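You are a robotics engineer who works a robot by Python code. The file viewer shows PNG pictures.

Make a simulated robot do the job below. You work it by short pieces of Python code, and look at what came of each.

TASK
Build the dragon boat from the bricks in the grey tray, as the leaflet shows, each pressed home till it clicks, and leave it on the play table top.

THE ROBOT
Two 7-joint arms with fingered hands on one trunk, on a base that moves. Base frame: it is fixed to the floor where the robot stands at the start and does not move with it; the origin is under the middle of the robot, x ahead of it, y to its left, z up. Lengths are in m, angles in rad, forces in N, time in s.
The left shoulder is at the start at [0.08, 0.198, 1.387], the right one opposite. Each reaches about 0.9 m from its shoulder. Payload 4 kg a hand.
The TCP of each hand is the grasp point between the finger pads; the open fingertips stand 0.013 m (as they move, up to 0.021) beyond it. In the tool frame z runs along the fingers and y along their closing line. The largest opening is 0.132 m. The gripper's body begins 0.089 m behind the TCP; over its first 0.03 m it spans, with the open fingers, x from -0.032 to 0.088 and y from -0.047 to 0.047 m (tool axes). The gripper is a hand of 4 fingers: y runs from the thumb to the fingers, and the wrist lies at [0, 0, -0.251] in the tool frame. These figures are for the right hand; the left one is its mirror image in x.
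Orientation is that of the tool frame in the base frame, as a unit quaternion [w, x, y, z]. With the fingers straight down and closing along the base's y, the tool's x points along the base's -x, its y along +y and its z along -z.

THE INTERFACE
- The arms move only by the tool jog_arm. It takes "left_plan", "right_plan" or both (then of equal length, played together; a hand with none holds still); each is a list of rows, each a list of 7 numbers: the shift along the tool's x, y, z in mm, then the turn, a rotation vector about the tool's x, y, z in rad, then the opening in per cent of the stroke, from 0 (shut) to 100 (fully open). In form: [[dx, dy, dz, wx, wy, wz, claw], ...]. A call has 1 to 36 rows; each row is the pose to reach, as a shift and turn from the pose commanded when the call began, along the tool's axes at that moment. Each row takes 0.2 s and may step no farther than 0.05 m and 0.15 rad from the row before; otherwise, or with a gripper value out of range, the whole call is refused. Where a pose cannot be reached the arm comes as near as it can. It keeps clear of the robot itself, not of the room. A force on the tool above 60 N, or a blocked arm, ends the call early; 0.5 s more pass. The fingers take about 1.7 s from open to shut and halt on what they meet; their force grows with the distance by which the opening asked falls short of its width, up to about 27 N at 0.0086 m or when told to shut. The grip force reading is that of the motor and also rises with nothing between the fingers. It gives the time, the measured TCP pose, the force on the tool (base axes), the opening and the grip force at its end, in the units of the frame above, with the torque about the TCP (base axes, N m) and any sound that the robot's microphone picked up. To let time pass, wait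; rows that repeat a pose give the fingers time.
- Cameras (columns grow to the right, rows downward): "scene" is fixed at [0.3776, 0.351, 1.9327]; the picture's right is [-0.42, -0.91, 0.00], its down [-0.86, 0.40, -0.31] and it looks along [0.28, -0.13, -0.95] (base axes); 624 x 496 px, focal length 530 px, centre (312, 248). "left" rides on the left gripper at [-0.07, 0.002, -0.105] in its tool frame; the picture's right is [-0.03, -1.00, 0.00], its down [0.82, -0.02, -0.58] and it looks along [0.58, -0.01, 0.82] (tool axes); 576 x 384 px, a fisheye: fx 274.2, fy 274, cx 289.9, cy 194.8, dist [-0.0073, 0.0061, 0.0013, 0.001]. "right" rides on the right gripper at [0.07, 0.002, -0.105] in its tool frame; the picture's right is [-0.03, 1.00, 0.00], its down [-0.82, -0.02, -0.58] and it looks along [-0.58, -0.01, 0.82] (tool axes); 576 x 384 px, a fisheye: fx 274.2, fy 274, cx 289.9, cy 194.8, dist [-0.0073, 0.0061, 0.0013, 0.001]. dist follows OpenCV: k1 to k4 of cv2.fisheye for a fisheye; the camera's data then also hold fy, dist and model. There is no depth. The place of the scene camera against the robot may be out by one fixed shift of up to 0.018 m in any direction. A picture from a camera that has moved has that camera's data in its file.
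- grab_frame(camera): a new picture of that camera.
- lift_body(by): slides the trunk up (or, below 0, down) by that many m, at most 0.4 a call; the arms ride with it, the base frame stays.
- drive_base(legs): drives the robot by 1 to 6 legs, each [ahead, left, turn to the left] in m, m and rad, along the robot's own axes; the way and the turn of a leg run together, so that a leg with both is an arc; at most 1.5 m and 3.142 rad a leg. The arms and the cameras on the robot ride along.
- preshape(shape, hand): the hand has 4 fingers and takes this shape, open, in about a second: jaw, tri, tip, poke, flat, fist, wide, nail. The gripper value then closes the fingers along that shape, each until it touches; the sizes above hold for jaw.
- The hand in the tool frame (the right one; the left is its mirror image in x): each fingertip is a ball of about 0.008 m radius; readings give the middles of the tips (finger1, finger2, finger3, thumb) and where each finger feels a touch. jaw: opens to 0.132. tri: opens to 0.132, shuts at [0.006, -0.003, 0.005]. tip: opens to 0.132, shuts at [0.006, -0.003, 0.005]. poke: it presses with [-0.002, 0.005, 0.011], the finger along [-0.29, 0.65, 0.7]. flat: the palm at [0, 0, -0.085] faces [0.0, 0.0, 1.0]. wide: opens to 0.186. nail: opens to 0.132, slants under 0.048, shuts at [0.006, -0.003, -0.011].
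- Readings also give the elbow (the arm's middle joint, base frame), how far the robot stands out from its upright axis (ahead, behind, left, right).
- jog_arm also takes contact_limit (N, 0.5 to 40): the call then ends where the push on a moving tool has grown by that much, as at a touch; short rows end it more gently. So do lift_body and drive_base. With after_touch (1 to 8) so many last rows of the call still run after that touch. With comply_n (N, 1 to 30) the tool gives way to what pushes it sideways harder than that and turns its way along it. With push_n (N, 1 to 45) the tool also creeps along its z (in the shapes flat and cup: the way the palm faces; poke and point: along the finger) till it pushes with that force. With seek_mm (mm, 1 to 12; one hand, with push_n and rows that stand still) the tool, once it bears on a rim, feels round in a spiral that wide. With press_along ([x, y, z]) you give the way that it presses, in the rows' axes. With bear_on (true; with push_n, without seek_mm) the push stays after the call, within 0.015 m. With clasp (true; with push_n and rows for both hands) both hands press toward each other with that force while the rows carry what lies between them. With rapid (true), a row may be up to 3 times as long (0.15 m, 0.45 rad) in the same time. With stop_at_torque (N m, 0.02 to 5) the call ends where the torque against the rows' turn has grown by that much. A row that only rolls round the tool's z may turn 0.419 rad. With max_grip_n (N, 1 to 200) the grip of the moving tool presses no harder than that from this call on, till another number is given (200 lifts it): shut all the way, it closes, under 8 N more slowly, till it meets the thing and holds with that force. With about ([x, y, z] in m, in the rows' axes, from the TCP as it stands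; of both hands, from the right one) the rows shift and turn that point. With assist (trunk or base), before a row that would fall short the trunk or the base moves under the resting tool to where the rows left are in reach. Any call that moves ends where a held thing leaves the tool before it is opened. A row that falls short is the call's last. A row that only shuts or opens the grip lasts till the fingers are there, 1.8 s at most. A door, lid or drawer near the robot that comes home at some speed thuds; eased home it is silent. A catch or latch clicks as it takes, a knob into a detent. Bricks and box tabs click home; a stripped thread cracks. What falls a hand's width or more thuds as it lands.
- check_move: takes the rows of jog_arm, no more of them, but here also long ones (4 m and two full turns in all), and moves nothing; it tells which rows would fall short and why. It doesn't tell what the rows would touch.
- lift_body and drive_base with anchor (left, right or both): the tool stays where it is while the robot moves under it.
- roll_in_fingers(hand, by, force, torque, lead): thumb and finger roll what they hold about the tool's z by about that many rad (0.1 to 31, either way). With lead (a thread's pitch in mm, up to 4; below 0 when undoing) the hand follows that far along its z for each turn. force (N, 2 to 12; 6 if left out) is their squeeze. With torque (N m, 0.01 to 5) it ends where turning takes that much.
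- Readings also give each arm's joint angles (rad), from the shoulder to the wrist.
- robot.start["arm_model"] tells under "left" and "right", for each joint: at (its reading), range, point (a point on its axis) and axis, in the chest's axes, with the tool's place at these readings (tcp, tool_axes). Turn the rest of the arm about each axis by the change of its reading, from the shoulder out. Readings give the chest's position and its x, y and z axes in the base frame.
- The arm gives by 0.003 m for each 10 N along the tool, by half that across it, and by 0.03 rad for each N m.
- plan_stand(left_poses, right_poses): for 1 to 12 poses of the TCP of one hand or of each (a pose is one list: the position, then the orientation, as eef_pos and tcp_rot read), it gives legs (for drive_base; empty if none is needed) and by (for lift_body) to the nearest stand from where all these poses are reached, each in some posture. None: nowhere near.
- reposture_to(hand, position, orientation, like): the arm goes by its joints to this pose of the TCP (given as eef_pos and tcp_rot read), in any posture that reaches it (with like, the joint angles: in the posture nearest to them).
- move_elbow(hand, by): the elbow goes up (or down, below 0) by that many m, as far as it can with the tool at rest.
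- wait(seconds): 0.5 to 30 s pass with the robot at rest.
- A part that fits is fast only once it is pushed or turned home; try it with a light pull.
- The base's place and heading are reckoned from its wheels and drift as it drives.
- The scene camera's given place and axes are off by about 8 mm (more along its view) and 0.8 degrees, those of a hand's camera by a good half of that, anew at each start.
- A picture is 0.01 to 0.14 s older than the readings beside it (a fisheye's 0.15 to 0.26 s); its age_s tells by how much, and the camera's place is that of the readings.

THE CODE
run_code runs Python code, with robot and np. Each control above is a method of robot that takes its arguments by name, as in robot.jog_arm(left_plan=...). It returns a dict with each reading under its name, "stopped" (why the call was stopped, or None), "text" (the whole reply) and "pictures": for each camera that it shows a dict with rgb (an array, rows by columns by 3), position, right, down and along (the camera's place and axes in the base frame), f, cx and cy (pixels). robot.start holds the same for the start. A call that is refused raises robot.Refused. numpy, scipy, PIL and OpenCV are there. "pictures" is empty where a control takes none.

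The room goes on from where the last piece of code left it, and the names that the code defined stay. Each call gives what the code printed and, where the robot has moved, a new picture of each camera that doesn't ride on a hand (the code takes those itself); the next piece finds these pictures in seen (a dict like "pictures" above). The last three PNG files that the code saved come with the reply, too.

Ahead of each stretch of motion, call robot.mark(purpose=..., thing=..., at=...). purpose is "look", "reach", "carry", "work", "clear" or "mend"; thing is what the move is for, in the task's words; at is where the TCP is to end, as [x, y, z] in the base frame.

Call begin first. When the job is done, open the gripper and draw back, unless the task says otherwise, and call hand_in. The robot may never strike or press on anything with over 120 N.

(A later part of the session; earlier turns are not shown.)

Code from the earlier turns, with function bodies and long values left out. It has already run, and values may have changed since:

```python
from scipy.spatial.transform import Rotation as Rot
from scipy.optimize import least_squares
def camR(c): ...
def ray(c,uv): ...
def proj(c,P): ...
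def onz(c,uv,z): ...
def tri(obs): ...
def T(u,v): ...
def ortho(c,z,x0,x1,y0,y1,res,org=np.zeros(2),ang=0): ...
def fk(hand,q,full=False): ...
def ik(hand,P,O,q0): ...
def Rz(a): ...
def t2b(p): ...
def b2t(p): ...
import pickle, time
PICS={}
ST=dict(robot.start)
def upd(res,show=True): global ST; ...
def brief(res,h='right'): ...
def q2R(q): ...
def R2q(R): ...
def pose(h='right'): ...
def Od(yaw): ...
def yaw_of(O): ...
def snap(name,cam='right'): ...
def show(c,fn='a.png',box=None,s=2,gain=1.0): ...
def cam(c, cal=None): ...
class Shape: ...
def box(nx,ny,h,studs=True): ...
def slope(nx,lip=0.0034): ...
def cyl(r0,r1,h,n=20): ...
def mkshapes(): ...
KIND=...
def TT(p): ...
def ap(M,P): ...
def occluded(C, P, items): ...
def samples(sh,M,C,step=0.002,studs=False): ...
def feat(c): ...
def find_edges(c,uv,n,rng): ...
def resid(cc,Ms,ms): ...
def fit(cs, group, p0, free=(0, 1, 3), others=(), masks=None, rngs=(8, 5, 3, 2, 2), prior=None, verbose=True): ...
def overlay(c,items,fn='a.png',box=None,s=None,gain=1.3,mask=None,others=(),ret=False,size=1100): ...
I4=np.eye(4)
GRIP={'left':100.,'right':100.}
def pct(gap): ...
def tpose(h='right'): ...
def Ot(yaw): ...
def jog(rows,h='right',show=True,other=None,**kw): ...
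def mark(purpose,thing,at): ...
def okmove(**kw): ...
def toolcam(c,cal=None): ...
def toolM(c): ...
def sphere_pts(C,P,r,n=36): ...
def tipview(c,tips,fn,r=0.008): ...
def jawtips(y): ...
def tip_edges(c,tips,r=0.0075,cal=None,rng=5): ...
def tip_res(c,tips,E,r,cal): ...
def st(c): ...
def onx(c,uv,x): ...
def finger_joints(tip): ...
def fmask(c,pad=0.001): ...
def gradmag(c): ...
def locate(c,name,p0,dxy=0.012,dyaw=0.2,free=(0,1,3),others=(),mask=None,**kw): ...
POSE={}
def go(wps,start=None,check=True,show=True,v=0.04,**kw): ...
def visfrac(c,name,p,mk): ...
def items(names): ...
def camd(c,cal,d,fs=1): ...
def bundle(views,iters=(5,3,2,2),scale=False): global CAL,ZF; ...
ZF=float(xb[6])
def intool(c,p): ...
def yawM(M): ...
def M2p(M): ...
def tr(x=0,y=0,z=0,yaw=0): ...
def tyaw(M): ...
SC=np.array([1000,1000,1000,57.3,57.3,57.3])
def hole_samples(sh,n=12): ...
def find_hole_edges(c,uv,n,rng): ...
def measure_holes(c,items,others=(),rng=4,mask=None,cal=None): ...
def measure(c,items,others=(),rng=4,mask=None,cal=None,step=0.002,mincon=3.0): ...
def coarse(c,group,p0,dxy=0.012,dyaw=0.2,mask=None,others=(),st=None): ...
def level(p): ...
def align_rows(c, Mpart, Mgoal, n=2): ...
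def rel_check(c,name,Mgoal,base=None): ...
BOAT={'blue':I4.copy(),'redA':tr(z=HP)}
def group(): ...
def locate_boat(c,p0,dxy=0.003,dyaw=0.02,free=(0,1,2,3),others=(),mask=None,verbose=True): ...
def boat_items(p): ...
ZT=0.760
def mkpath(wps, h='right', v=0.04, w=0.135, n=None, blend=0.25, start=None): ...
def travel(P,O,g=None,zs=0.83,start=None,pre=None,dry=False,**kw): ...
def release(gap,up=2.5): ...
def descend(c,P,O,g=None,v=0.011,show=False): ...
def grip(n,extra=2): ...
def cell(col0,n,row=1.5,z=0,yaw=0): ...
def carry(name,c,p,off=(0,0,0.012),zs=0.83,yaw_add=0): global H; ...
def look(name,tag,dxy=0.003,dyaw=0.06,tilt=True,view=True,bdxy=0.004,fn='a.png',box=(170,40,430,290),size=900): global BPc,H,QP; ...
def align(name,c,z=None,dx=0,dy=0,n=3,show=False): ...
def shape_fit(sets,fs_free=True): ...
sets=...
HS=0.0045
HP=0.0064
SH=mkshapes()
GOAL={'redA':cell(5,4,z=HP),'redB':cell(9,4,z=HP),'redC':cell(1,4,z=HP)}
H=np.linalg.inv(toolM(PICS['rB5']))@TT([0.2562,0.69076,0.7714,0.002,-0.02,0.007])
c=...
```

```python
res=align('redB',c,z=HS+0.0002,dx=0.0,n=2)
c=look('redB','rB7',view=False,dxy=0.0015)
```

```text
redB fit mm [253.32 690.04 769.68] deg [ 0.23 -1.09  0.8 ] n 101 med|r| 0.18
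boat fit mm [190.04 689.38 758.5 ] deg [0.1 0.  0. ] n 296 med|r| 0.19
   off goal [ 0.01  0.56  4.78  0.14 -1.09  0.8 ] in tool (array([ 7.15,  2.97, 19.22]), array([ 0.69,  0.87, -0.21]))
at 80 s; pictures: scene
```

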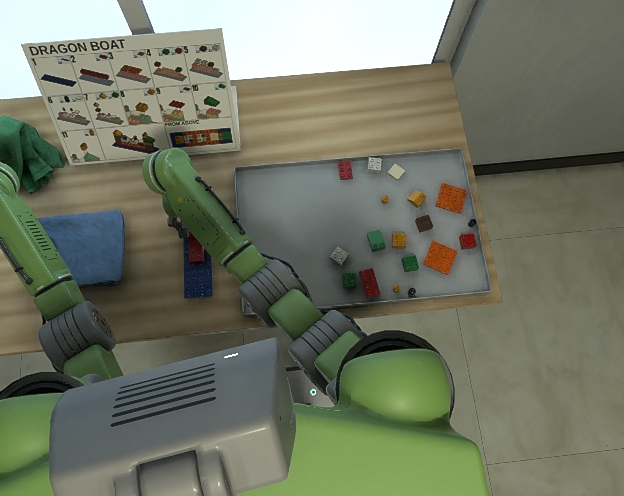

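```python
mark('work','red 2x4 brick',st(c)[0]-[0,0,0.005])
res=jog([[0,-0.7,z,0,0,0,0] for z in(2,12,19,19)])
def after(name,tag,view=True,z0=0.001,box=(170,40,430,290),size=900):
    global BPc,QP,H
    c=snap(tag); sh=SH[KIND[name]]; mk=fmask(c)
    b=locate_boat(c,BPc,0.005,0.04,others=[(sh,TT(BPc)@GOAL[name])],mask=mk); BPc=b
    best=None
    for z in(0,0.002,0.004):
        q=M2p(TT(b)@GOAL[name]@tr(z=z)); fr=(0,1,2) if sh.rnd else (0,1,2,3,4,5)
        q=fit(c,[(sh,I4)],q,free=fr,rngs=(4,3,2,2),masks=mk,verbose=False,others=boat_items(b),prior=[.003,.003,1,.03,0.05,0.05])
        ms=measure(c,[(sh,TT(q))],boat_items(b),2,mk); r=resid(cam(c),[TT(q)],ms); w=np.concatenate([m[4] for m in ms]) if ms else np.zeros(0)
        sc=(w*np.exp(-(r/np.maximum(w,1e-6)/0.5)**2)).sum()
        if best is None or sc>best[0]: best=(sc,q)
    q=best[1]; QP=q; H=np.linalg.inv(toolM(c))@TT(q)
    print('   off goal',(M2p(np.linalg.inv(TT(b)@GOAL[name])@TT(q))*SC).round(2),'in tool',intool(c,q),'score',round(best[0]))
    if view: overlay(c,boat_items(b)+[(sh,TT(q))],'a.png',gain=1.6,box=box,size=size)
    return c
c=after('redB','rB8')
```

```text
clock: 81.2 | right_force: [-8.5, -2.1, 29.7] | right_moment: [0.0, 0.1, -0.04] | right_finger_gap: 0.0169 | right_finger_force: 26.8 | right_fingertips: [[0.0179, 0.0198, 0.006], [-0.0179, 0.0184, 0.0054], [-0.017, -0.0145, 0.0049], [0.0179, -0.0137, 0.0049]] | right_touch: [[0.02, 0.0181, 0.0066], [-0.0181, 0.0177, 0.0069], [-0.0179, -0.0129, 0.0089], [0.0182, -0.0132, 0.0049]] | right joints allow a turn about the tool's z of: [1.571, -4.538] | heard: click | stops so far: 1
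   tcp(table) [0.2626 0.6867 0.7856] yaw -0.21 zaxis [ 0.0095 -0.0036 -0.9999] q [-0.592, 0.613, 0.239, 0.894, 2.384, 2.162, 1.435]
boat fit mm [191.94 690.29 758.14] deg [0.23 0.   0.  ] n 279 med|r| 0.21
   off goal [-0.57  0.14  2.57  0.05 -0.31  0.89] in tool (array([ 7.2 ,  2.94, 18.61]), array([ 0.4 ,  1.36, -0.3 ])) score 42
at 81 s; pictures: scene, a.png
```

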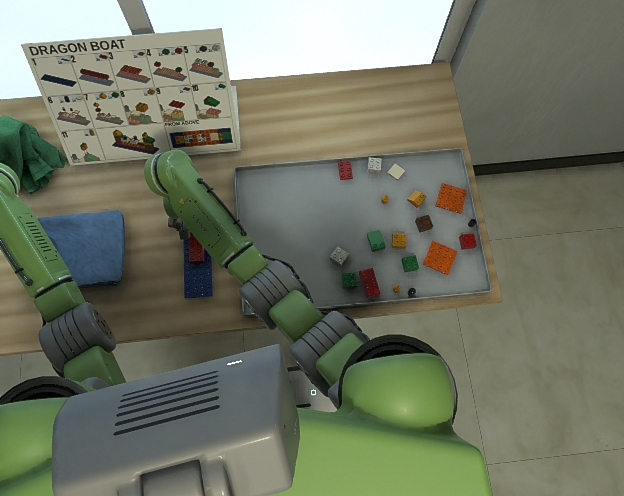

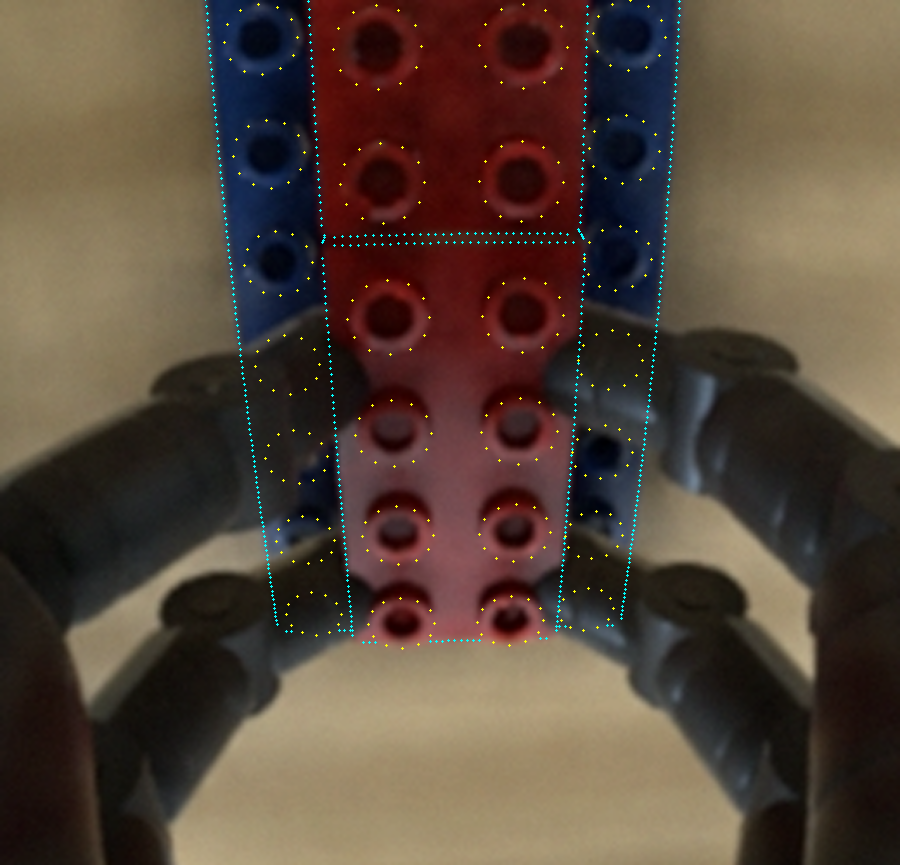

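```python
mark('clear','red 2x4 brick',st(c)[0]+[0,0,0.04])
g=pct(0.042)
res=jog([[0,0,-8,0,0,0,0],[0,0,-12,0,0,0,0],[0,0,-13,0,0,0,g]])
time.sleep(0.2); c=after('redB','rB9')
```

```text
clock: 82.3 | right_force: [0.2, 0.9, 4.0] | right_moment: [0.03, -0.01, 0.0] | right_finger_gap: 0.0203 | right_finger_force: 0.1 | right_fingertips: [[0.0186, 0.0217, 0.0061], [-0.0185, 0.0222, 0.0052], [-0.0185, -0.0172, 0.005], [0.0181, -0.0169, 0.0051]] | right_touch: [[0.0177, 0.0192, 0.0085], [-0.0196, 0.0199, 0.0079], [-0.0184, -0.0129, 0.0048], [0.0166, -0.0164, 0.01]] | right joints allow a turn about the tool's z of: [1.571, -4.538] | stops so far: 1
   tcp(table) [0.2623 0.6865 0.7853] yaw -0.21 zaxis [ 0.0016 -0.0023 -1.    ] q [-0.592, 0.593, 0.258, 0.911, 2.367, 2.192, 1.419]
boat fit mm [192.5  690.81 758.6 ] deg [0.15 0.   0.  ] n 297 med|r| 0.27
   off goal [-0.77  0.11  0.78  0.06  0.03  0.55] in tool (array([ 6.85,  3.32, 17.72]), array([-0.13,  0.72, -0.34])) score 59
at 83 s; pictures: scene, a.png
```

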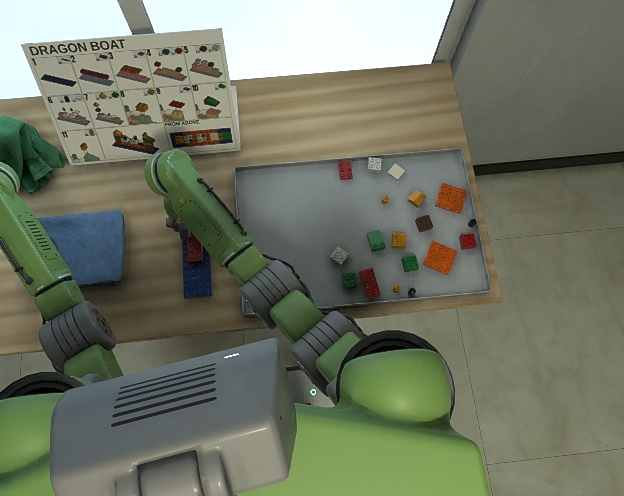

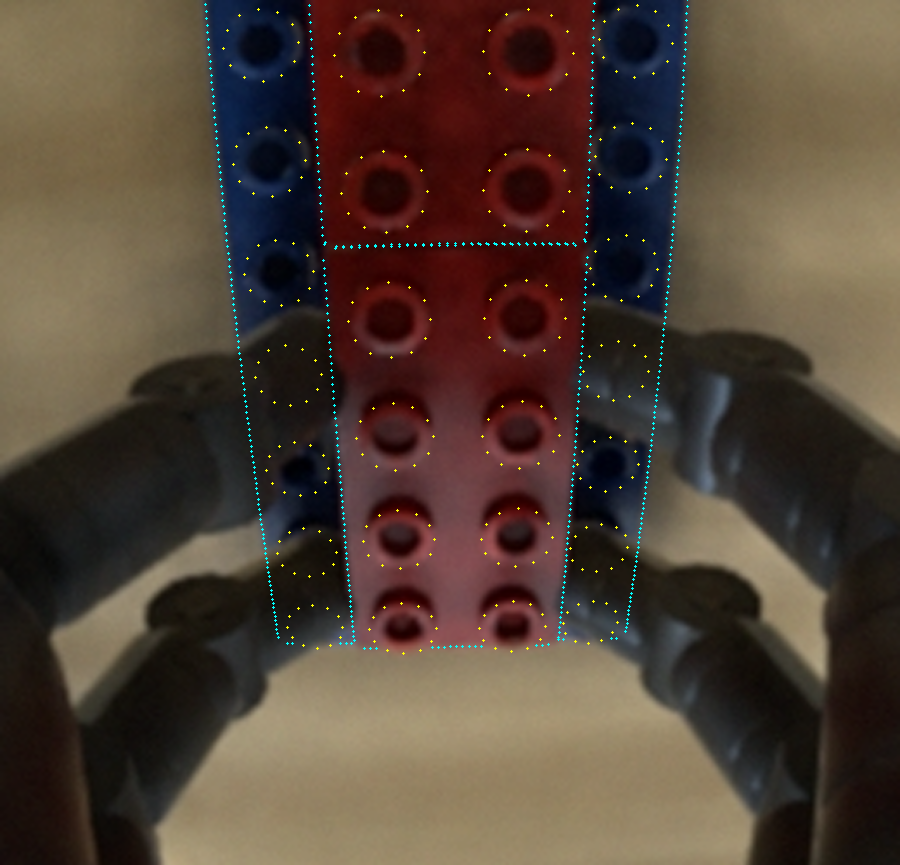

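```python
res=jog([[0,0,-3,0,0,0,g],[0,0,-5,0,0,0,g],[0,0,-6,0,0,0,g],[0,0,-7,0,0,0,g]])
time.sleep(0.2); c=after('redB','rB10')
BOAT['redB']=GOAL['redB']; BP=level(BPc); BP[2]=ZT
pp=POSE['redC']
for dx in(-0.008,):
    Pg=ap(TT(pp),[dx,0,0])
    print(travel(Pg+[0,0,0.055],Ot(pp[3]),pct(0.033),zs=0.822,dry=True)[0])
```

```text
clock: 84.4 | right_force: [0.5, -0.4, -0.9] | right_moment: [0.0, 0.0, -0.06] | right_finger_gap: 0.0439 | right_finger_force: 0.0 | right_fingertips: [[0.0175, 0.0289, 0.0048], [-0.0179, 0.0302, 0.0055], [-0.0187, -0.0291, 0.0049], [0.018, -0.0287, 0.0055]] | right joints allow a turn about the tool's z of: [1.571, -4.538] | stops so far: 1
   tcp(table) [0.2615 0.6865 0.7908] yaw -0.21 zaxis [-0.0007 -0.0039 -1.    ] q [-0.592, 0.553, 0.356, 0.852, 2.363, 2.196, 1.415]
boat fit mm [192.06 692.26 758.83] deg [0.33 0.   0.  ] n 349 med|r| 0.2
   off goal [-0.78 -0.02  0.63  0.05 -0.14  0.64] in tool (array([ 5.73,  6.47, 23.69]), array([ 0.  ,  0.68, -0.34])) score 103
right hand would fall short: row 12, 13, 14 (row 12: the arm would meet the robot's body; short by 0.014 m and 0.0 rad; another posture of the arm reaches the last pose; with assist the robot looks for a place from which the rows are in reach)
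right fingertips at the last pose, as now bent (base frame): [[0.573, 0.144, 0.813], [0.608, 0.139, 0.813], [0.599, 0.081, 0.813], [0.563, 0.087, 0.813]]
False
at 84 s; pictures: scene, a.png
```

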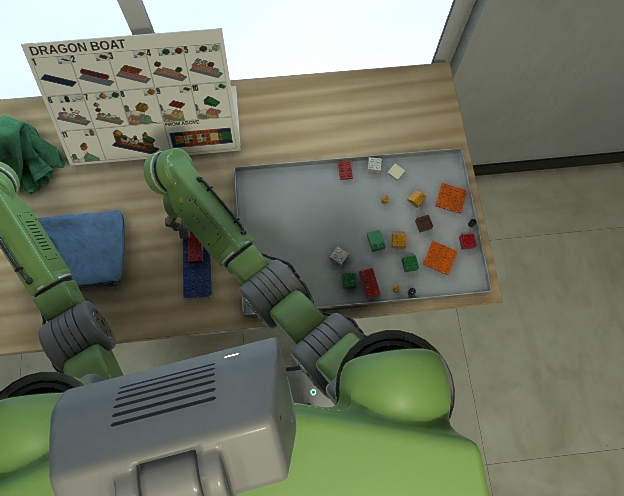

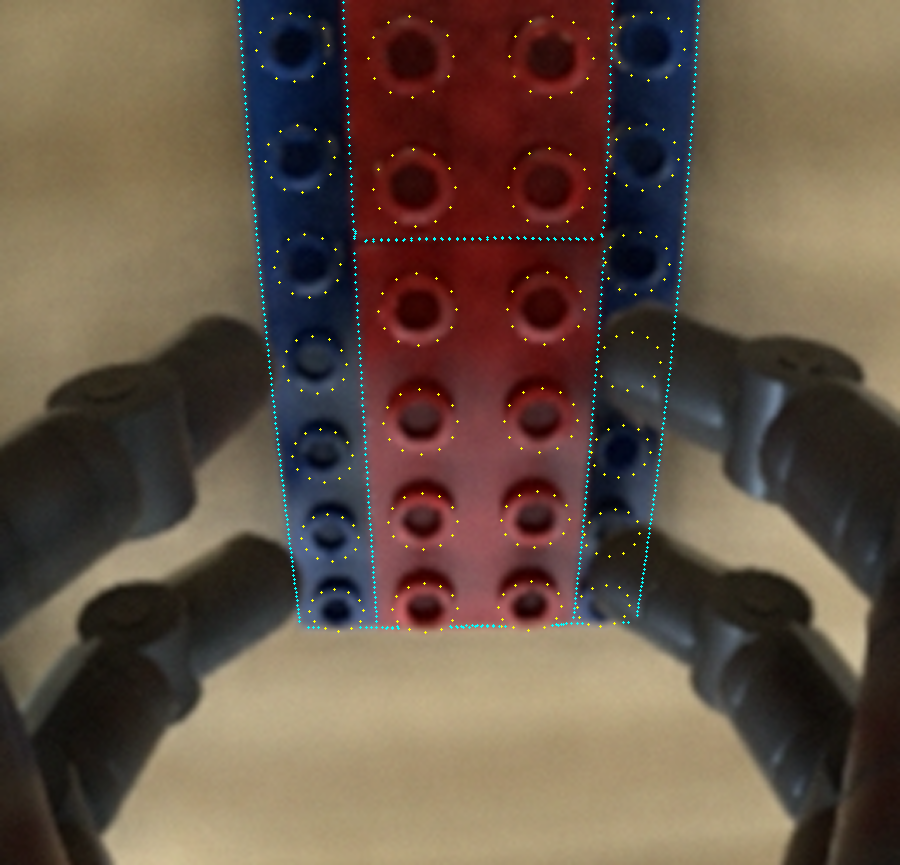

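```python
def reach(P,yaw,dz,zs=(0.825,0.778)):
    P0,O0=tpose(); rows=[]
    for Q,O in [([0.2,0.5,0.83-dz],Ot(0)),([P[0],P[1],zs[0]-dz],Ot(yaw)),([P[0],P[1],zs[1]-dz],Ot(yaw))]:
        rows.append([*(O0.T@(np.array(Q)-P0)*1000),*Rot.from_matrix(O0.T@O).as_rotvec(),30])
    t=robot.check_move(right_plan=[[float(x) for x in r] for r in rows])['text'].split('\n')[0]
    if 'fall short' not in t: return 'ok'
    import re
    m=re.search(r'row ([\d, ]+) \(row \d+: (.*?); short by ([\d.]+)',t); return f"r{m.group(1)}:{m.group(2)[:22]}:{m.group(3)}" if m else t[:60]
print(ST['chest position'],ST['trunk travel left (down, up)'])
for k,yw in [('redC',10),('greenA',0),('blackA',0),('coneB',0),('greenB',5),('or1',-30),('red22',90),('red22',-90),('blackB',-90),('blackB',90),('or2',-25),('whiteB',-5),('red23',0),('tile',-45),('bow',0),('stern',0)]:
    P={'bow':[0.28,0.69],'stern':[0.11,0.69]}.get(k,None) or POSE[k]
    zs=(0.9,0.81) if k in('bow','stern') else (0.825,0.778)
    print(k,yw,np.round(P[:2],3),[reach(P,np.radians(yw),dz,zs) for dz in(-0.04,0,0.05,0.10,0.15)])
```

```text
[0.3532, 0.4752, 1.2382] [-0.648, 0.192]
redC 10 [0.075 0.298] ['r2, 3:the arm would meet the:0.055', 'r2:the arm would meet the:0.052', 'ok', 'ok', 'ok']
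greenA 0 [0.086 0.344] ['r2:the arm would meet the:0.003', 'ok', 'ok', 'ok', 'ok']
blackA 0 [0.047 0.204] ['r2, 3:the arm would meet the:0.155', 'ok', 'ok', 'ok', 'ok']
coneB 0 [0.057 0.238] ['r2, 3:the arm would meet the:0.12', 'ok', 'ok', 'ok', 'ok']
greenB 5 [0.114 0.198] ['ok', 'ok', 'ok', 'ok', 'ok']
or1 -30 [0.125 0.123] ['ok', 'ok', 'ok', 'ok', 'ok']
red22 90 [0.158 0.052] ['ok', 'ok', 'ok', 'ok', 'ok']
red22 -90 [0.158 0.052] ['ok', 'ok', 'ok', 'ok', 'ok']
blackB -90 [0.202 0.033] ['ok', 'ok', 'ok', 'ok', 'ok']
blackB 90 [0.202 0.033] ['ok', 'ok', 'ok', 'ok', 'ok']
or2 -25 [0.274 0.07 ] ['ok', 'ok', 'ok', 'ok', 'r3:the arm is stretched:0.017']
whiteB -5 [0.37  0.251] ['ok', 'ok', 'ok', 'ok', 'r2, 3:the arm is stretched:0.004']
red23 0 [0.367 0.323] ['ok', 'ok', 'ok', 'ok', 'r3:the arm is stretched:0.028']
tile -45 [0.352 0.198] ['ok', 'ok', 'ok', 'ok', 'r3:the arm is stretched:0.044']
bow 0 [0.28 0.69] ['ok', 'ok', 'ok', 'ok', 'r3:the arm is stretched:0.014']
stern 0 [0.11 0.69] ['ok', 'ok', 'ok', 'ok', 'ok']
at 84 s; pictures: scene
```

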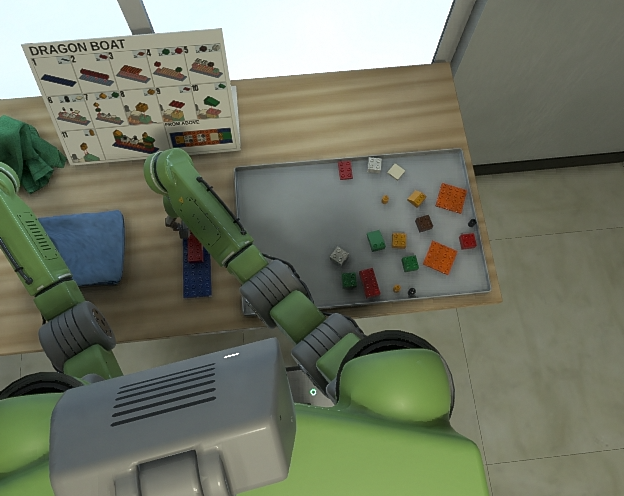

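```python
res=upd(robot.lift_body(by=0.065),False)
c=snap('bt0'); b=locate_boat(c,BP,0.005,0.02); BP=level(b); BP[2]=ZT
pp=POSE['redC']; Pg=ap(TT(pp),[-0.008,0,0])
mark('reach','red 2x4 brick',Pg+[0,0,0.019])
res=travel(Pg+[0,0,0.056],Ot(pp[3]),pct(0.032),zs=0.825)
time.sleep(0.2)
c=snap('rC0'); pp=locate(c,'redC',pp,0.006,0.06,free=(0,1,2,3)); pc=locate(c,'greenA',POSE['greenA'],0.006,0.06)
print(intool(c,pp),intool(c,pc)); overlay(c,[(SH['24'],TT(pp)),(SH['22'],TT(pc))],'a.png',gain=1.4,box=(100,0,480,330))
print('green corners in red frame',ap(np.linalg.inv(TT(pp))@TT(pc),SH['22'].V[::2])*1000)
```

```text
boat fit mm [194.6  692.15 760.78] deg [0.15 0.   0.  ] n 628 med|r| 0.18
clock: 89.1 | right_force: [-0.3, -0.6, 0.2] | right_moment: [0.0, 0.01, 0.02] | right_finger_gap: 0.0327 | right_finger_force: 0.1 | right_fingertips: [[0.018, 0.0238, 0.0049], [-0.0188, 0.0238, 0.0058], [-0.0176, -0.0244, 0.0048], [0.0178, -0.0238, 0.0054]] | right joints allow a turn about the tool's z of: [2.967, -0.175] | stops so far: 1
   tcp(table) [0.0642 0.2968 0.8224] yaw 9.5 zaxis [-0.002   0.0002 -1.    ] q [0.3, -0.728, 0.951, 1.642, 2.248, 2.374, 0.236]
redC fit mm [ 72.51 299.99 763.04] deg [9.27 0.   0.  ] n 213 med|r| 0.12
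greenA fit mm [ 89.08 339.31 763.49] deg [-96.56   0.     0.  ] n 22 med|r| 0.58
(array([-9.17,  1.82, 58.53]), array([ 0.03, -0.03,  0.34])) (array([-32.07,  37.83,  58.08]), array([ -0.01,  -0.06, 106.17]))
green corners in red frame [[11.9245 55.4303  0.4535]
 [41.9797 46.9086  0.4535]
 [ 3.4028 25.3751  0.4535]
 [33.458  16.8533  0.4535]]
at 89 s; pictures: scene, a.png
```

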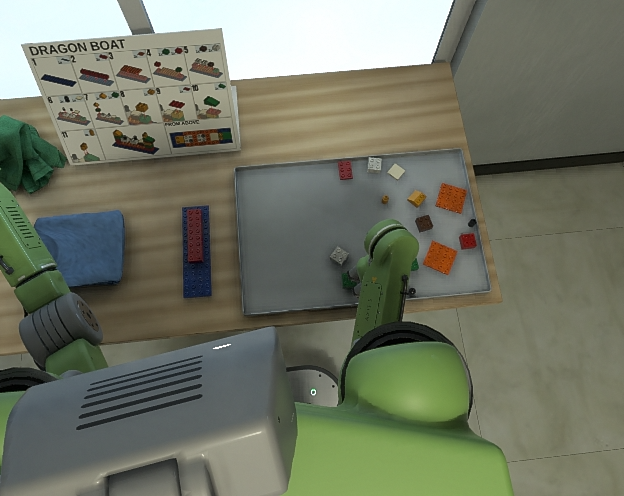

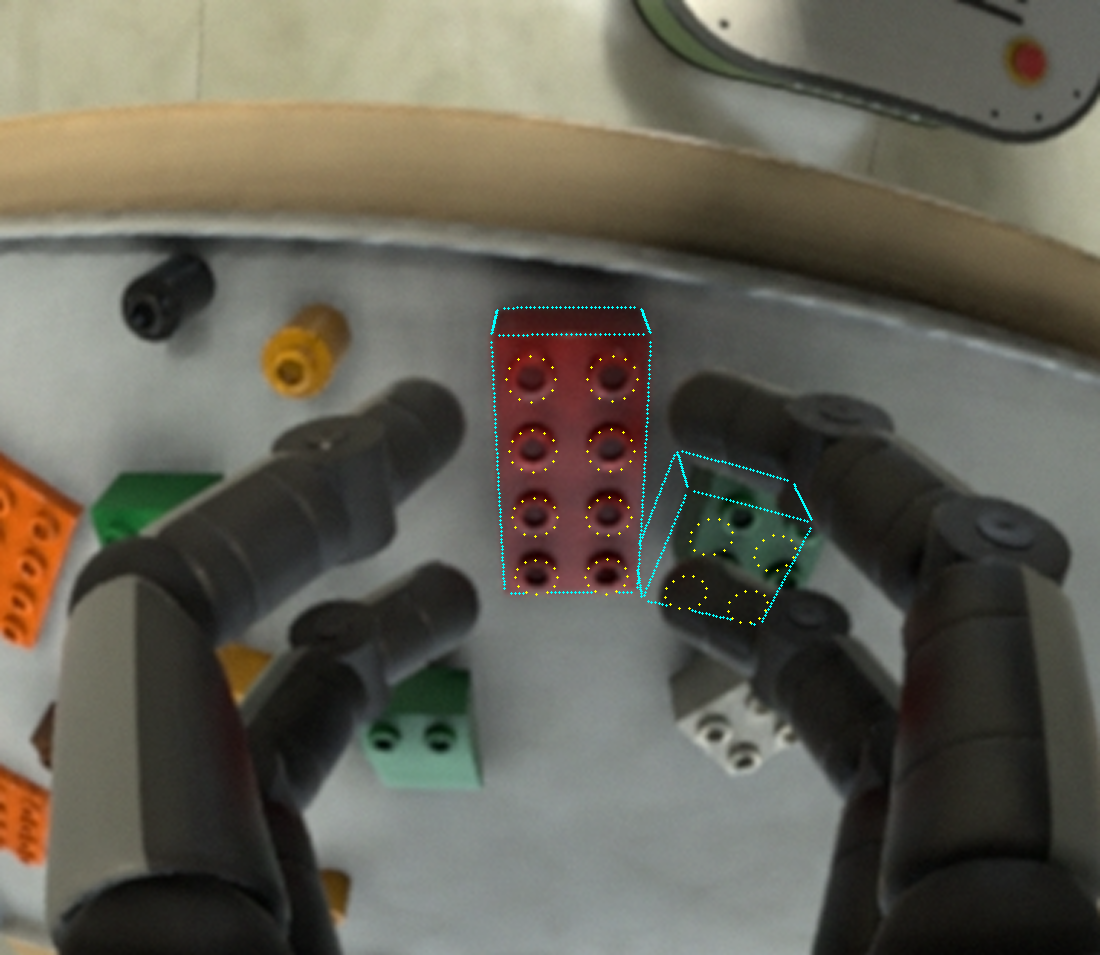

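```python
# tray walls: rim from two views
def rimline(c,pts,z): return onz(cam(c),np.array(pts,float),z)
a=[(100+400/2.895,232/2.895),(100+750/2.895,283/2.895),(100+100/2.895,222/2.895)]
b1=[(200,83/2),(300,55/2),(100,125/2)]
for z in(0.775,0.78,0.785,0.79):
    print(z,rimline(c,a,z)[:,:2].ravel().round(4),rimline(PICS['d1'],b1,z)[:,:2].ravel().round(4))
print('floor edge',rimline(c,[(100+100/2.895,238/2.895),(100+400/2.895,252/2.895)],ZF))
show(c,'a.png',box=(200,50,420,170),s=5,gain=1.5)
show(PICS['rB0'],'b.png',box=(180,270,400,345),s=5,gain=1.5)
print(tri([(cam(PICS['d0']),(771/2,66/2)),(cam(PICS['d1']),(889/2,90/2))]))
print(tri([(cam(PICS['d0']),(717/2,474/2)),(cam(PICS['d1']),(752/2,612/2))]))
```

```text
0.775 [0.0269 0.2589 0.0265 0.3298 0.0276 0.1915] [0.0347 0.3896 0.027  0.4671 0.0374 0.2899]
0.78 [0.0259 0.2597 0.0254 0.3283 0.0265 0.1945] [0.0346 0.3912 0.027  0.4669 0.0372 0.2938]
0.785 [0.0248 0.2605 0.0243 0.3268 0.0254 0.1974] [0.0344 0.3928 0.0271 0.4667 0.037  0.2977]
0.79 [0.0237 0.2613 0.0233 0.3254 0.0243 0.2004] [0.0343 0.3944 0.0271 0.4666 0.0367 0.3016]
floor edge [[0.034  0.1845 0.7635]
 [0.0339 0.2574 0.7635]]
(array([0.0255, 0.5873, 0.7759]), [array([-0.1,  0.6]), array([ 0.1, -1. ])])
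(array([0.3908, 0.5969, 0.7728]), [array([ 0.3, -0.1]), array([-0.4,  0.1])])
at 89 s; pictures: a.png, b.png
```

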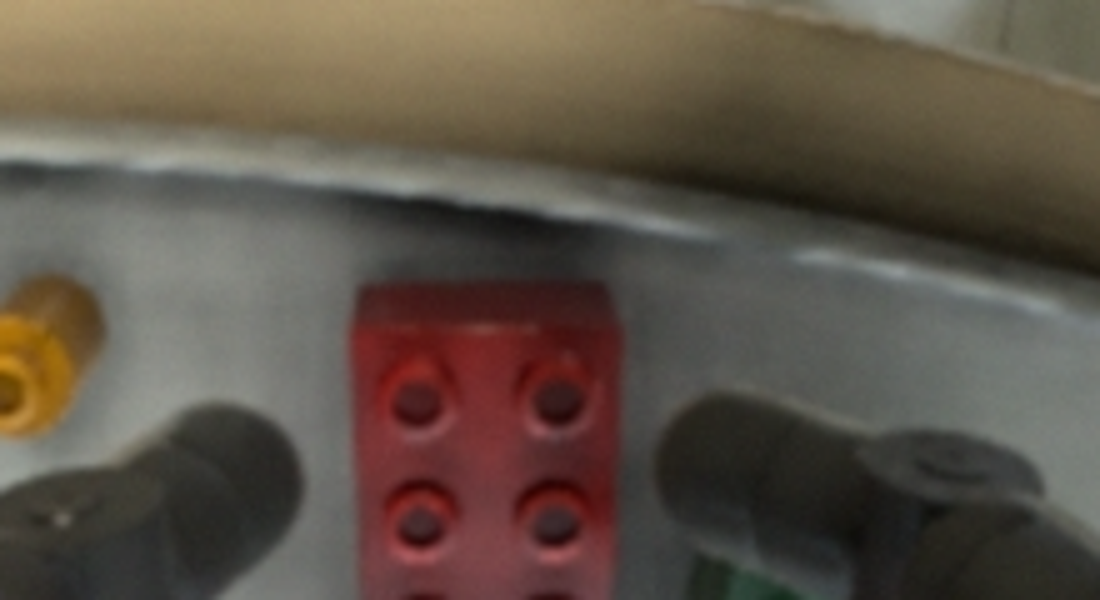

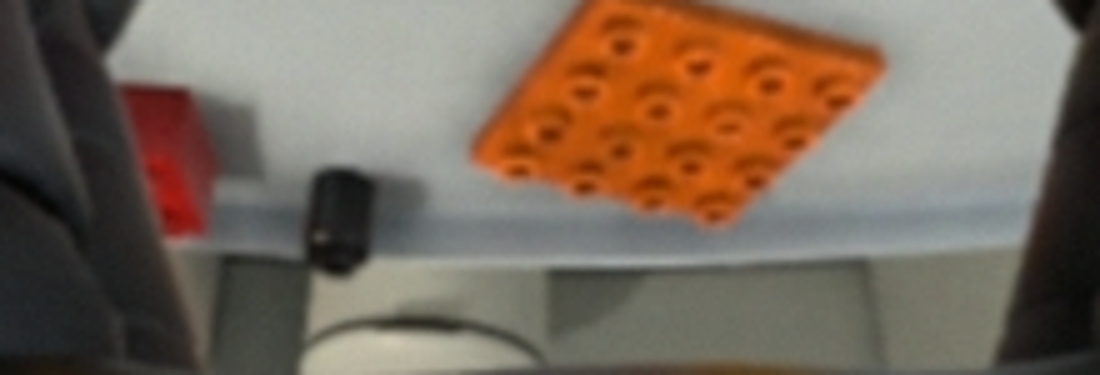

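```python
res=descend(c,ap(TT(pp),[-0.008,-0.0005,0.029]),Ot(pp[3]),show=True)
c=snap('rC1'); pp=locate(c,'redC',pp,0.003,0.02,free=(0,1,2,3)); print(intool(c,pp))
res=jog([[0,0,0,0,0,0,pct(0.056)]])
time.sleep(0.2); c=snap('rC2'); pp=locate(c,'redC',pp,0.003,0.04,free=(0,1,2,3)); print(intool(c,pp))
overlay(c,[(SH['24'],TT(pp))],'a.png',gain=1.6,box=(100,0,480,330))
```

```text
clock: 90.6 | right_force: [-0.2, -0.3, 0.6] | right_moment: [-0.04, 0.05, 0.02] | right_finger_gap: 0.0327 | right_finger_force: 0.0 | right_fingertips: [[0.018, 0.0238, 0.0049], [-0.0188, 0.0238, 0.0058], [-0.0176, -0.0244, 0.0048], [0.0178, -0.0238, 0.0054]] | right joints allow a turn about the tool's z of: [2.793, -0.873] | stops so far: 1
   tcp(table) [0.0643 0.3001 0.7902] yaw 9.5 zaxis [-0.002   0.0002 -1.    ] q [0.29, -0.674, 0.838, 1.632, 2.332, 2.251, 0.332]
redC fit mm [ 72.51 299.5  763.6 ] deg [9.25 0.   0.  ] n 180 med|r| 0.12
(array([-7.73, -0.51, 27.68]), array([-0.02, -0.1 ,  0.37]))
clock: 91.3 | right_force: [-0.2, 0.8, -0.4] | right_mean force: [0.15, 0.07, 0.44] | right_moment: [0.02, 0.02, -0.03] | right_finger_gap: 0.0557 | right_finger_force: 0.0 | right_fingertips: [[0.0182, 0.0346, 0.0047], [-0.0177, 0.0346, 0.0054], [-0.0182, -0.0344, 0.0048], [0.0182, -0.0357, 0.0049]] | right joints allow a turn about the tool's z of: [2.793, -0.873] | stops so far: 1
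   tcp(table) [0.0643 0.3003 0.79  ] yaw 9.5 zaxis [-0.002   0.0002 -1.    ] q [0.29, -0.674, 0.836, 1.632, 2.332, 2.25, 0.332]
redC fit mm [ 72.46 299.38 763.97] deg [9.11 0.   0.  ] n 208 med|r| 0.15
(array([-7.79, -0.73, 27.1 ]), array([-0.01, -0.11,  0.5 ]))
at 91 s; pictures: scene, a.png
```

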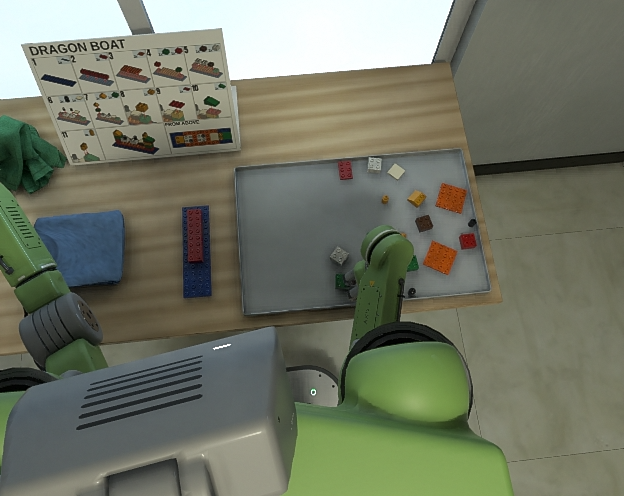

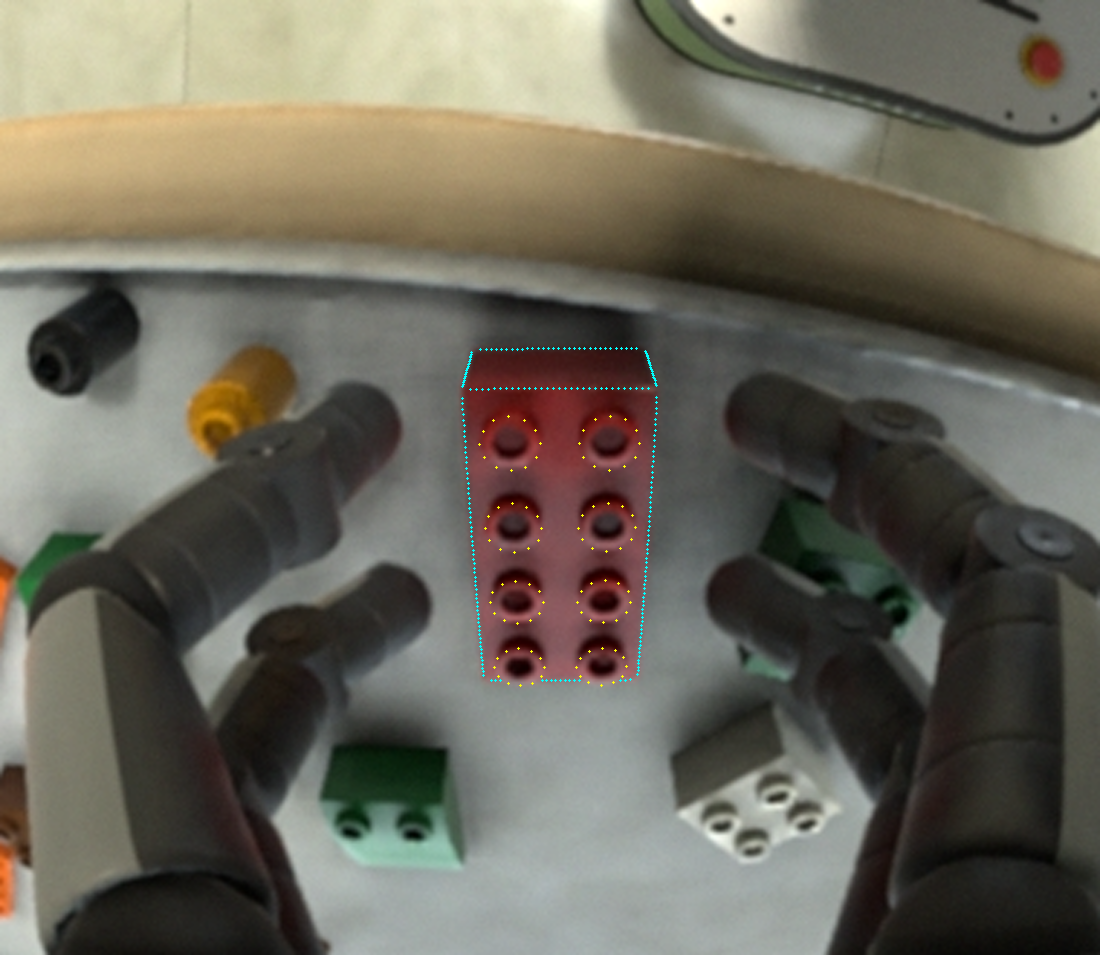

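```python
g=pct(0.037)
res=jog([[-1,-0.2,1,0,0,0,g],[-3,-0.6,4.5,0,0,0.004,g],[-3.5,-0.7,6.8,0,0,0.006,g],[-3.5,-0.7,6.8,0,0,0.006,g]],show=False)
c=snap('rC3'); pp=locate(c,'redC',pp,0.003,0.02,free=(0,1,2,3)); print(intool(c,pp))
res=grip(27,4)
c=snap('rC4'); pp=locate(c,'redC',pp,0.003,0.08,free=(0,1,2,3)); print(intool(c,pp))
```

```text
redC fit mm [ 73.96 299.62 764.17] deg [9.72 0.   0.  ] n 198 med|r| 0.13
(array([-3.58,  0.01, 20.4 ]), array([-0.12, -0.2 , -0.63]))
clock: 94.0 | right_force: [-0.2, -0.5, -0.3] | right_mean force: [-0.74, -0.37, 2.97] | right_moment: [0.03, -0.02, -0.04] | right_finger_gap: 0.0176 | right_finger_force: 27.5 | right_fingertips: [[0.0182, 0.0195, 0.0047], [-0.0181, 0.0176, 0.0053], [-0.0182, -0.0159, 0.0049], [0.0188, -0.0146, 0.0054]] | right_touch: [[0.0191, 0.0178, 0.0061], [-0.0178, 0.0167, 0.0065], [-0.0182, -0.0149, 0.0055], -] | right joints allow a turn about the tool's z of: [2.793, -1.222] | stops so far: 1
   tcp(table) [0.0702 0.2985 0.7851] yaw 9.03 zaxis [-0.0022 -0.0018 -1.    ] q [0.288, -0.648, 0.817, 1.611, 2.344, 2.231, 0.356]
redC fit mm [ 73.74 301.2  763.6 ] deg [7.43 0.   0.  ] n 107 med|r| 0.13
(array([-3.63,  1.53, 21.06]), array([-0.11, -0.2 ,  1.67]))
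at 94 s; pictures: scene
```

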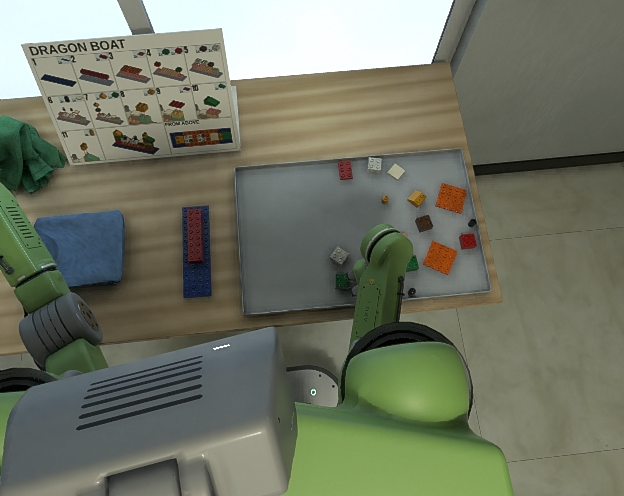

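```python
mark('carry','red 2x4 brick',(TT(BP)@GOAL['redC'])[:3,3]+[0,0,0.02])
res=carry('redC',c,pp,off=(-0.005,0,0.012),zs=0.826)
time.sleep(0.2); c=look('redC','rC5',box=(170,0,430,300))
```

```text
target yaw 1.8
clock: 97.3 | right_force: [0.2, 0.0, -1.2] | right_moment: [0.03, -0.04, 0.02] | right_finger_gap: 0.0177 | right_finger_force: 26.8 | right_fingertips: [[0.0182, 0.0195, 0.0047], [-0.0181, 0.0176, 0.0053], [-0.0178, -0.0154, 0.0043], [0.0188, -0.0146, 0.0054]] | right_touch: [[0.0191, 0.0173, 0.0059], [-0.0172, 0.0172, 0.0053], [-0.0191, -0.0147, 0.0058], [0.0183, -0.0139, 0.005]] | right joints allow a turn about the tool's z of: [1.396, -4.712] | stops so far: 1
   tcp(table) [0.1218 0.6893 0.8   ] yaw 1.65 zaxis [ 0.  0. -1.] q [-0.777, 0.117, 0.461, 1.237, 2.309, 2.283, 1.513]
redC fit mm [124.89 691.45 779.8 ] deg [ 1.03 -1.    0.09] n 97 med|r| 0.15
boat fit mm [198.27 693.57 756.59] deg [0.1 0.  0. ] n 445 med|r| 0.26
   off goal [-10.1   -1.99  16.82   0.92  -1.     0.09] in tool (array([-3.64,  1.49, 20.19]), array([1.01, 0.18, 0.77]))
at 97 s; pictures: scene, a.png
```

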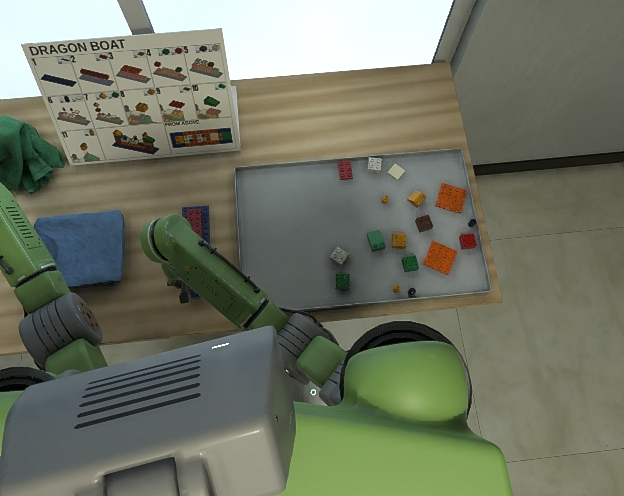

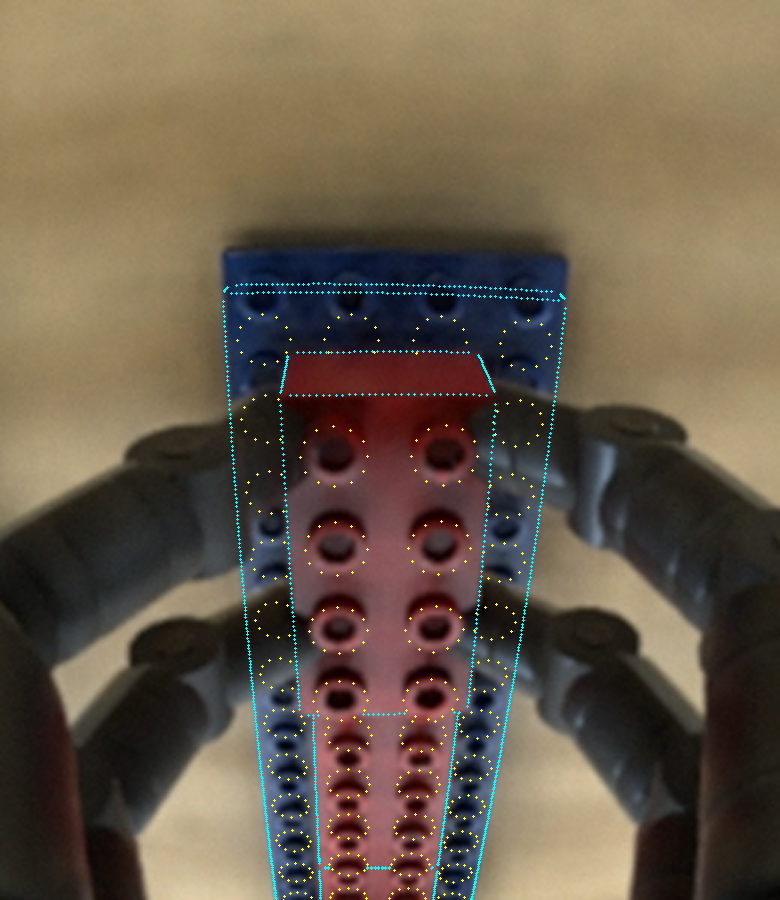

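```python
c=look('redC','rC5',box=(170,0,430,300),bdxy=0.008)
# calibration data: (picture, list of (object id, group), occluders)
CD=[]
def addcal(n,oid,grp,p0,others=()):
    cc=PICS[n]; mk=fmask(cc); yy,xx=np.mgrid[:384,:576]; mk=mk|(np.hypot(xx-290,yy-195)>285)
    q=coarse(cc,grp,p0,0.004,0,mask=mk,others=others); q=fit(cc,grp,q,free=(0,1,2,3),rngs=(3,2),masks=mk,others=others,verbose=False); q=fit(cc,grp,q,free=(0,1,2,3,4,5),rngs=(2,2),masks=mk,others=others,verbose=False,prior=[1,1,1,1,.02,.02])
    ms=measure(cc,[(s,TT(q)@L) for s,L in grp],others,2,mk,step=0.004); CD.append((n,oid,list(grp),q,ms)); print(n,oid,(q*SC).round(1),sum(len(m[1]) for m in ms))
gb=[(SH['blue'],I4)]; g24=[(SH['24'],I4)]
for n in('d1','b3','b7'): addcal(n,'blue0',gb,[0.191,0.4965,0.7645,0.032])
for n in('n1','rA0'): addcal(n,'blue1',gb,[0.1915,0.4838,0.7635,np.radians(7)])
for n in('d1','rA0','rB0'): addcal(n,'redB',g24,POSE['redB'])
for n in('d1','b0','rC0'): addcal(n,'redC',g24,POSE['redC'])
for n in('d1','b3','rA0','rC0'): addcal(n,'whiteA',[(SH['22'],I4)],POSE['whiteA'])
for n in('b0','rA0','rB0','rC0'): addcal(n,'gslope',[(SH['s3'],I4)],POSE['gslope'])
for n in('rB10','bt0'): addcal(n,'boat',group(),[0.193,0.6922,0.76,0.004])
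addcal('rC5','boat',group(),BPc,[(SH['24'],TT(QP))])
```

```text
redC fit mm [124.92 691.46 779.76] deg [ 1.01 -0.96  0.07] n 95 med|r| 0.14
boat fit mm [190.45 693.55 756.33] deg [0.11 0.   0.  ] n 548 med|r| 0.15
   off goal [-2.26 -1.96 17.04  0.89 -0.96  0.07] in tool (array([-3.67,  1.51, 20.23]), array([0.97, 0.15, 0.78]))
d1 blue0 [189.  495.9 764.5   1.8  -1.1   0.3] 625
b3 blue0 [191.5 496.9 764.2   1.8  -0.4  -0. ] 663
b7 blue0 [192.7 496.2 764.2   2.   -0.3   0.1] 645
n1 blue1 [190.3 484.3 763.2   7.   -0.3   0. ] 651
rA0 blue1 [190.7 484.6 763.6   7.1   0.4   0.2] 342
Traceback (most recent call last):
  File "code69", line 12, in <module>
    for n in('d1','rA0','rB0'): addcal(n,'redB',g24,POSE['redB'])
                                ~~~~~~^^^^^^^^^^^^^^^^^^^^^^^^^^^
  File "code69", line 7, in addcal
    q=coarse(cc,grp,p0,0.004,0,mask=mk,others=others); q=fit(cc,grp,q,free=(0,1,2,3),rngs=(3,2),masks=mk,others=others,verbose=False); q=fit(cc,grp,q,free=(0,1,2,3,4,5),rngs=(2,2),masks=mk,others=others,verbose=False,prior=[1,1,1,1,.02,.02])
                                                         ~~~^^^^^^^^^^^^^^^^^^^^^^^^^^^^^^^^^^^^^^^^^^^^^^^^^^^^^^^^^^^^^^^^^^^^^^^^^
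  File "code7", line 116, in fit
    w=np.concatenate([m[4] for ms in mss for m in ms]); r=s.fun[:len(w)][w>0]/w[w>0]
ValueError: need at least one array to concatenate
at 97 s; pictures: a.png
```

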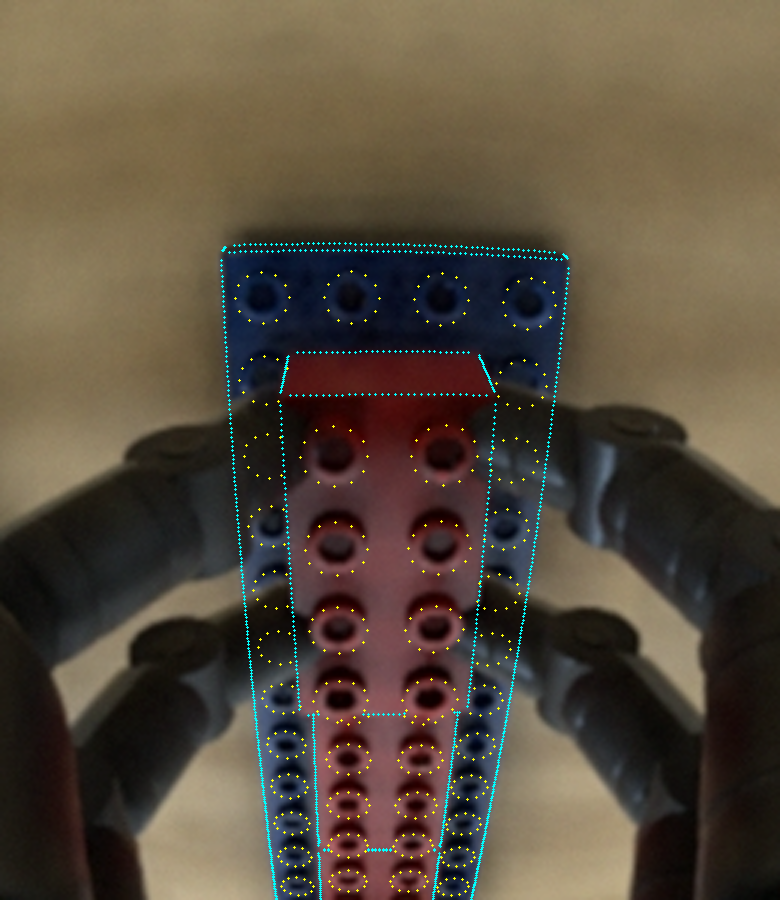

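```python
BP=level(BPc); BP[2]=0.7585
res=align('redC',c,z=HS+0.0015,dx=-0.0005,n=4)
time.sleep(0.2); c=look('redC','rC6',view=False,dxy=0.0015,bdxy=0.005)
```

```text
redC fit mm [127.41 693.12 769.57] deg [ 0.22 -0.83  0.1 ] n 98 med|r| 0.15
boat fit mm [191.12 693.07 758.39] deg [0.04 0.   0.  ] n 617 med|r| 0.18
   off goal [-0.43  0.09  4.78  0.19 -0.83  0.1 ] in tool (array([-3.74,  1.53, 20.32]), array([0.99, 0.09, 0.81]))
at 98 s; pictures: scene
```

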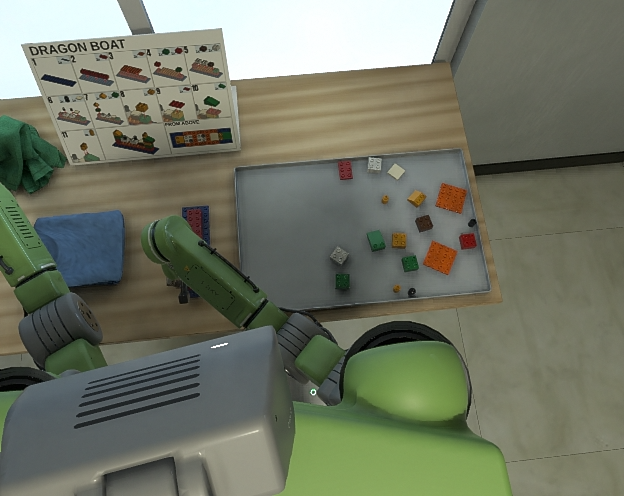

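```python
def press(name,c,depth=19,dx=0,dy=0,back=5,hold=2):
    # dx,dy: last correction in the tool frame (mm)
    mark('work',NAME[name],st(c)[0]-[0,0,0.005])
    zs=[1.5,0.6*depth]+[depth]*hold+[0.5*(depth+back),back]
    res=jog([[dx,dy,z,0,0,0,GRIP['right']] for z in zs])
    return 'click' in res['text']
def corr(name,c):
    d=(TT(BPc)@GOAL[name])[:3,3]-QP[:3]; d[2]=0; t=toolM(c)[:3,:3].T@d*1000
    return dict(dx=float(t[0]),dy=float(t[1]))
NAME={'redA':'red 2x4 brick','redB':'red 2x4 brick','redC':'red 2x4 brick','or1':'orange 4x4 plate','or2':'orange 4x4 plate','red22':'red 2x2 brick','greenA':'green 2x2 brick','greenB':'green 2x2 brick','whiteA':'white 2x2 brick','whiteB':'white 2x2 brick','brown':'brown 2x2 brick','blackA':'black round brick','blackB':'black round brick','tile':'cream tile','yslope':'yellow slope brick','gold':'yellow 2x2 brick','red23':'red 2x3 plate','gslope':'green slope brick','coneA':'yellow round brick','coneB':'yellow round brick'}
print(press('redC',c,19,**corr('redC',c)))
time.sleep(0.2); c=after('redC','rC7')
```

```text
clock: 100.0 | right_force: [0.5, 0.6, 4.8] | right_moment: [0.09, -0.02, 0.0] | right_finger_gap: 0.0186 | right_finger_force: 27.4 | right_fingertips: [[0.0182, 0.0195, 0.0047], [-0.0181, 0.0176, 0.0053], [-0.0178, -0.0154, 0.0043], [0.0188, -0.0146, 0.0054]] | right_touch: [[0.0189, 0.0174, 0.0051], [-0.0161, 0.0171, 0.0065], [-0.0192, -0.015, 0.0053], [0.0192, -0.0146, 0.0048]] | right joints allow a turn about the tool's z of: [1.396, -4.712] | heard: click | stops so far: 1
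   tcp(table) [0.1245 0.693  0.7858] yaw 0.71 zaxis [ 0.0052  0.0073 -1.    ] q [-0.775, 0.143, 0.412, 1.222, 2.361, 2.21, 1.574]
True
boat fit mm [192.26 695.41 759.59] deg [0.18 0.   0.  ] n 612 med|r| 0.18
   off goal [ 0.08  0.05 -0.18  0.08 -0.13  0.38] in tool (array([-3.5 ,  1.44, 19.82]), array([0.59, 0.48, 0.66])) score 46
at 100 s; pictures: scene, a.png
```

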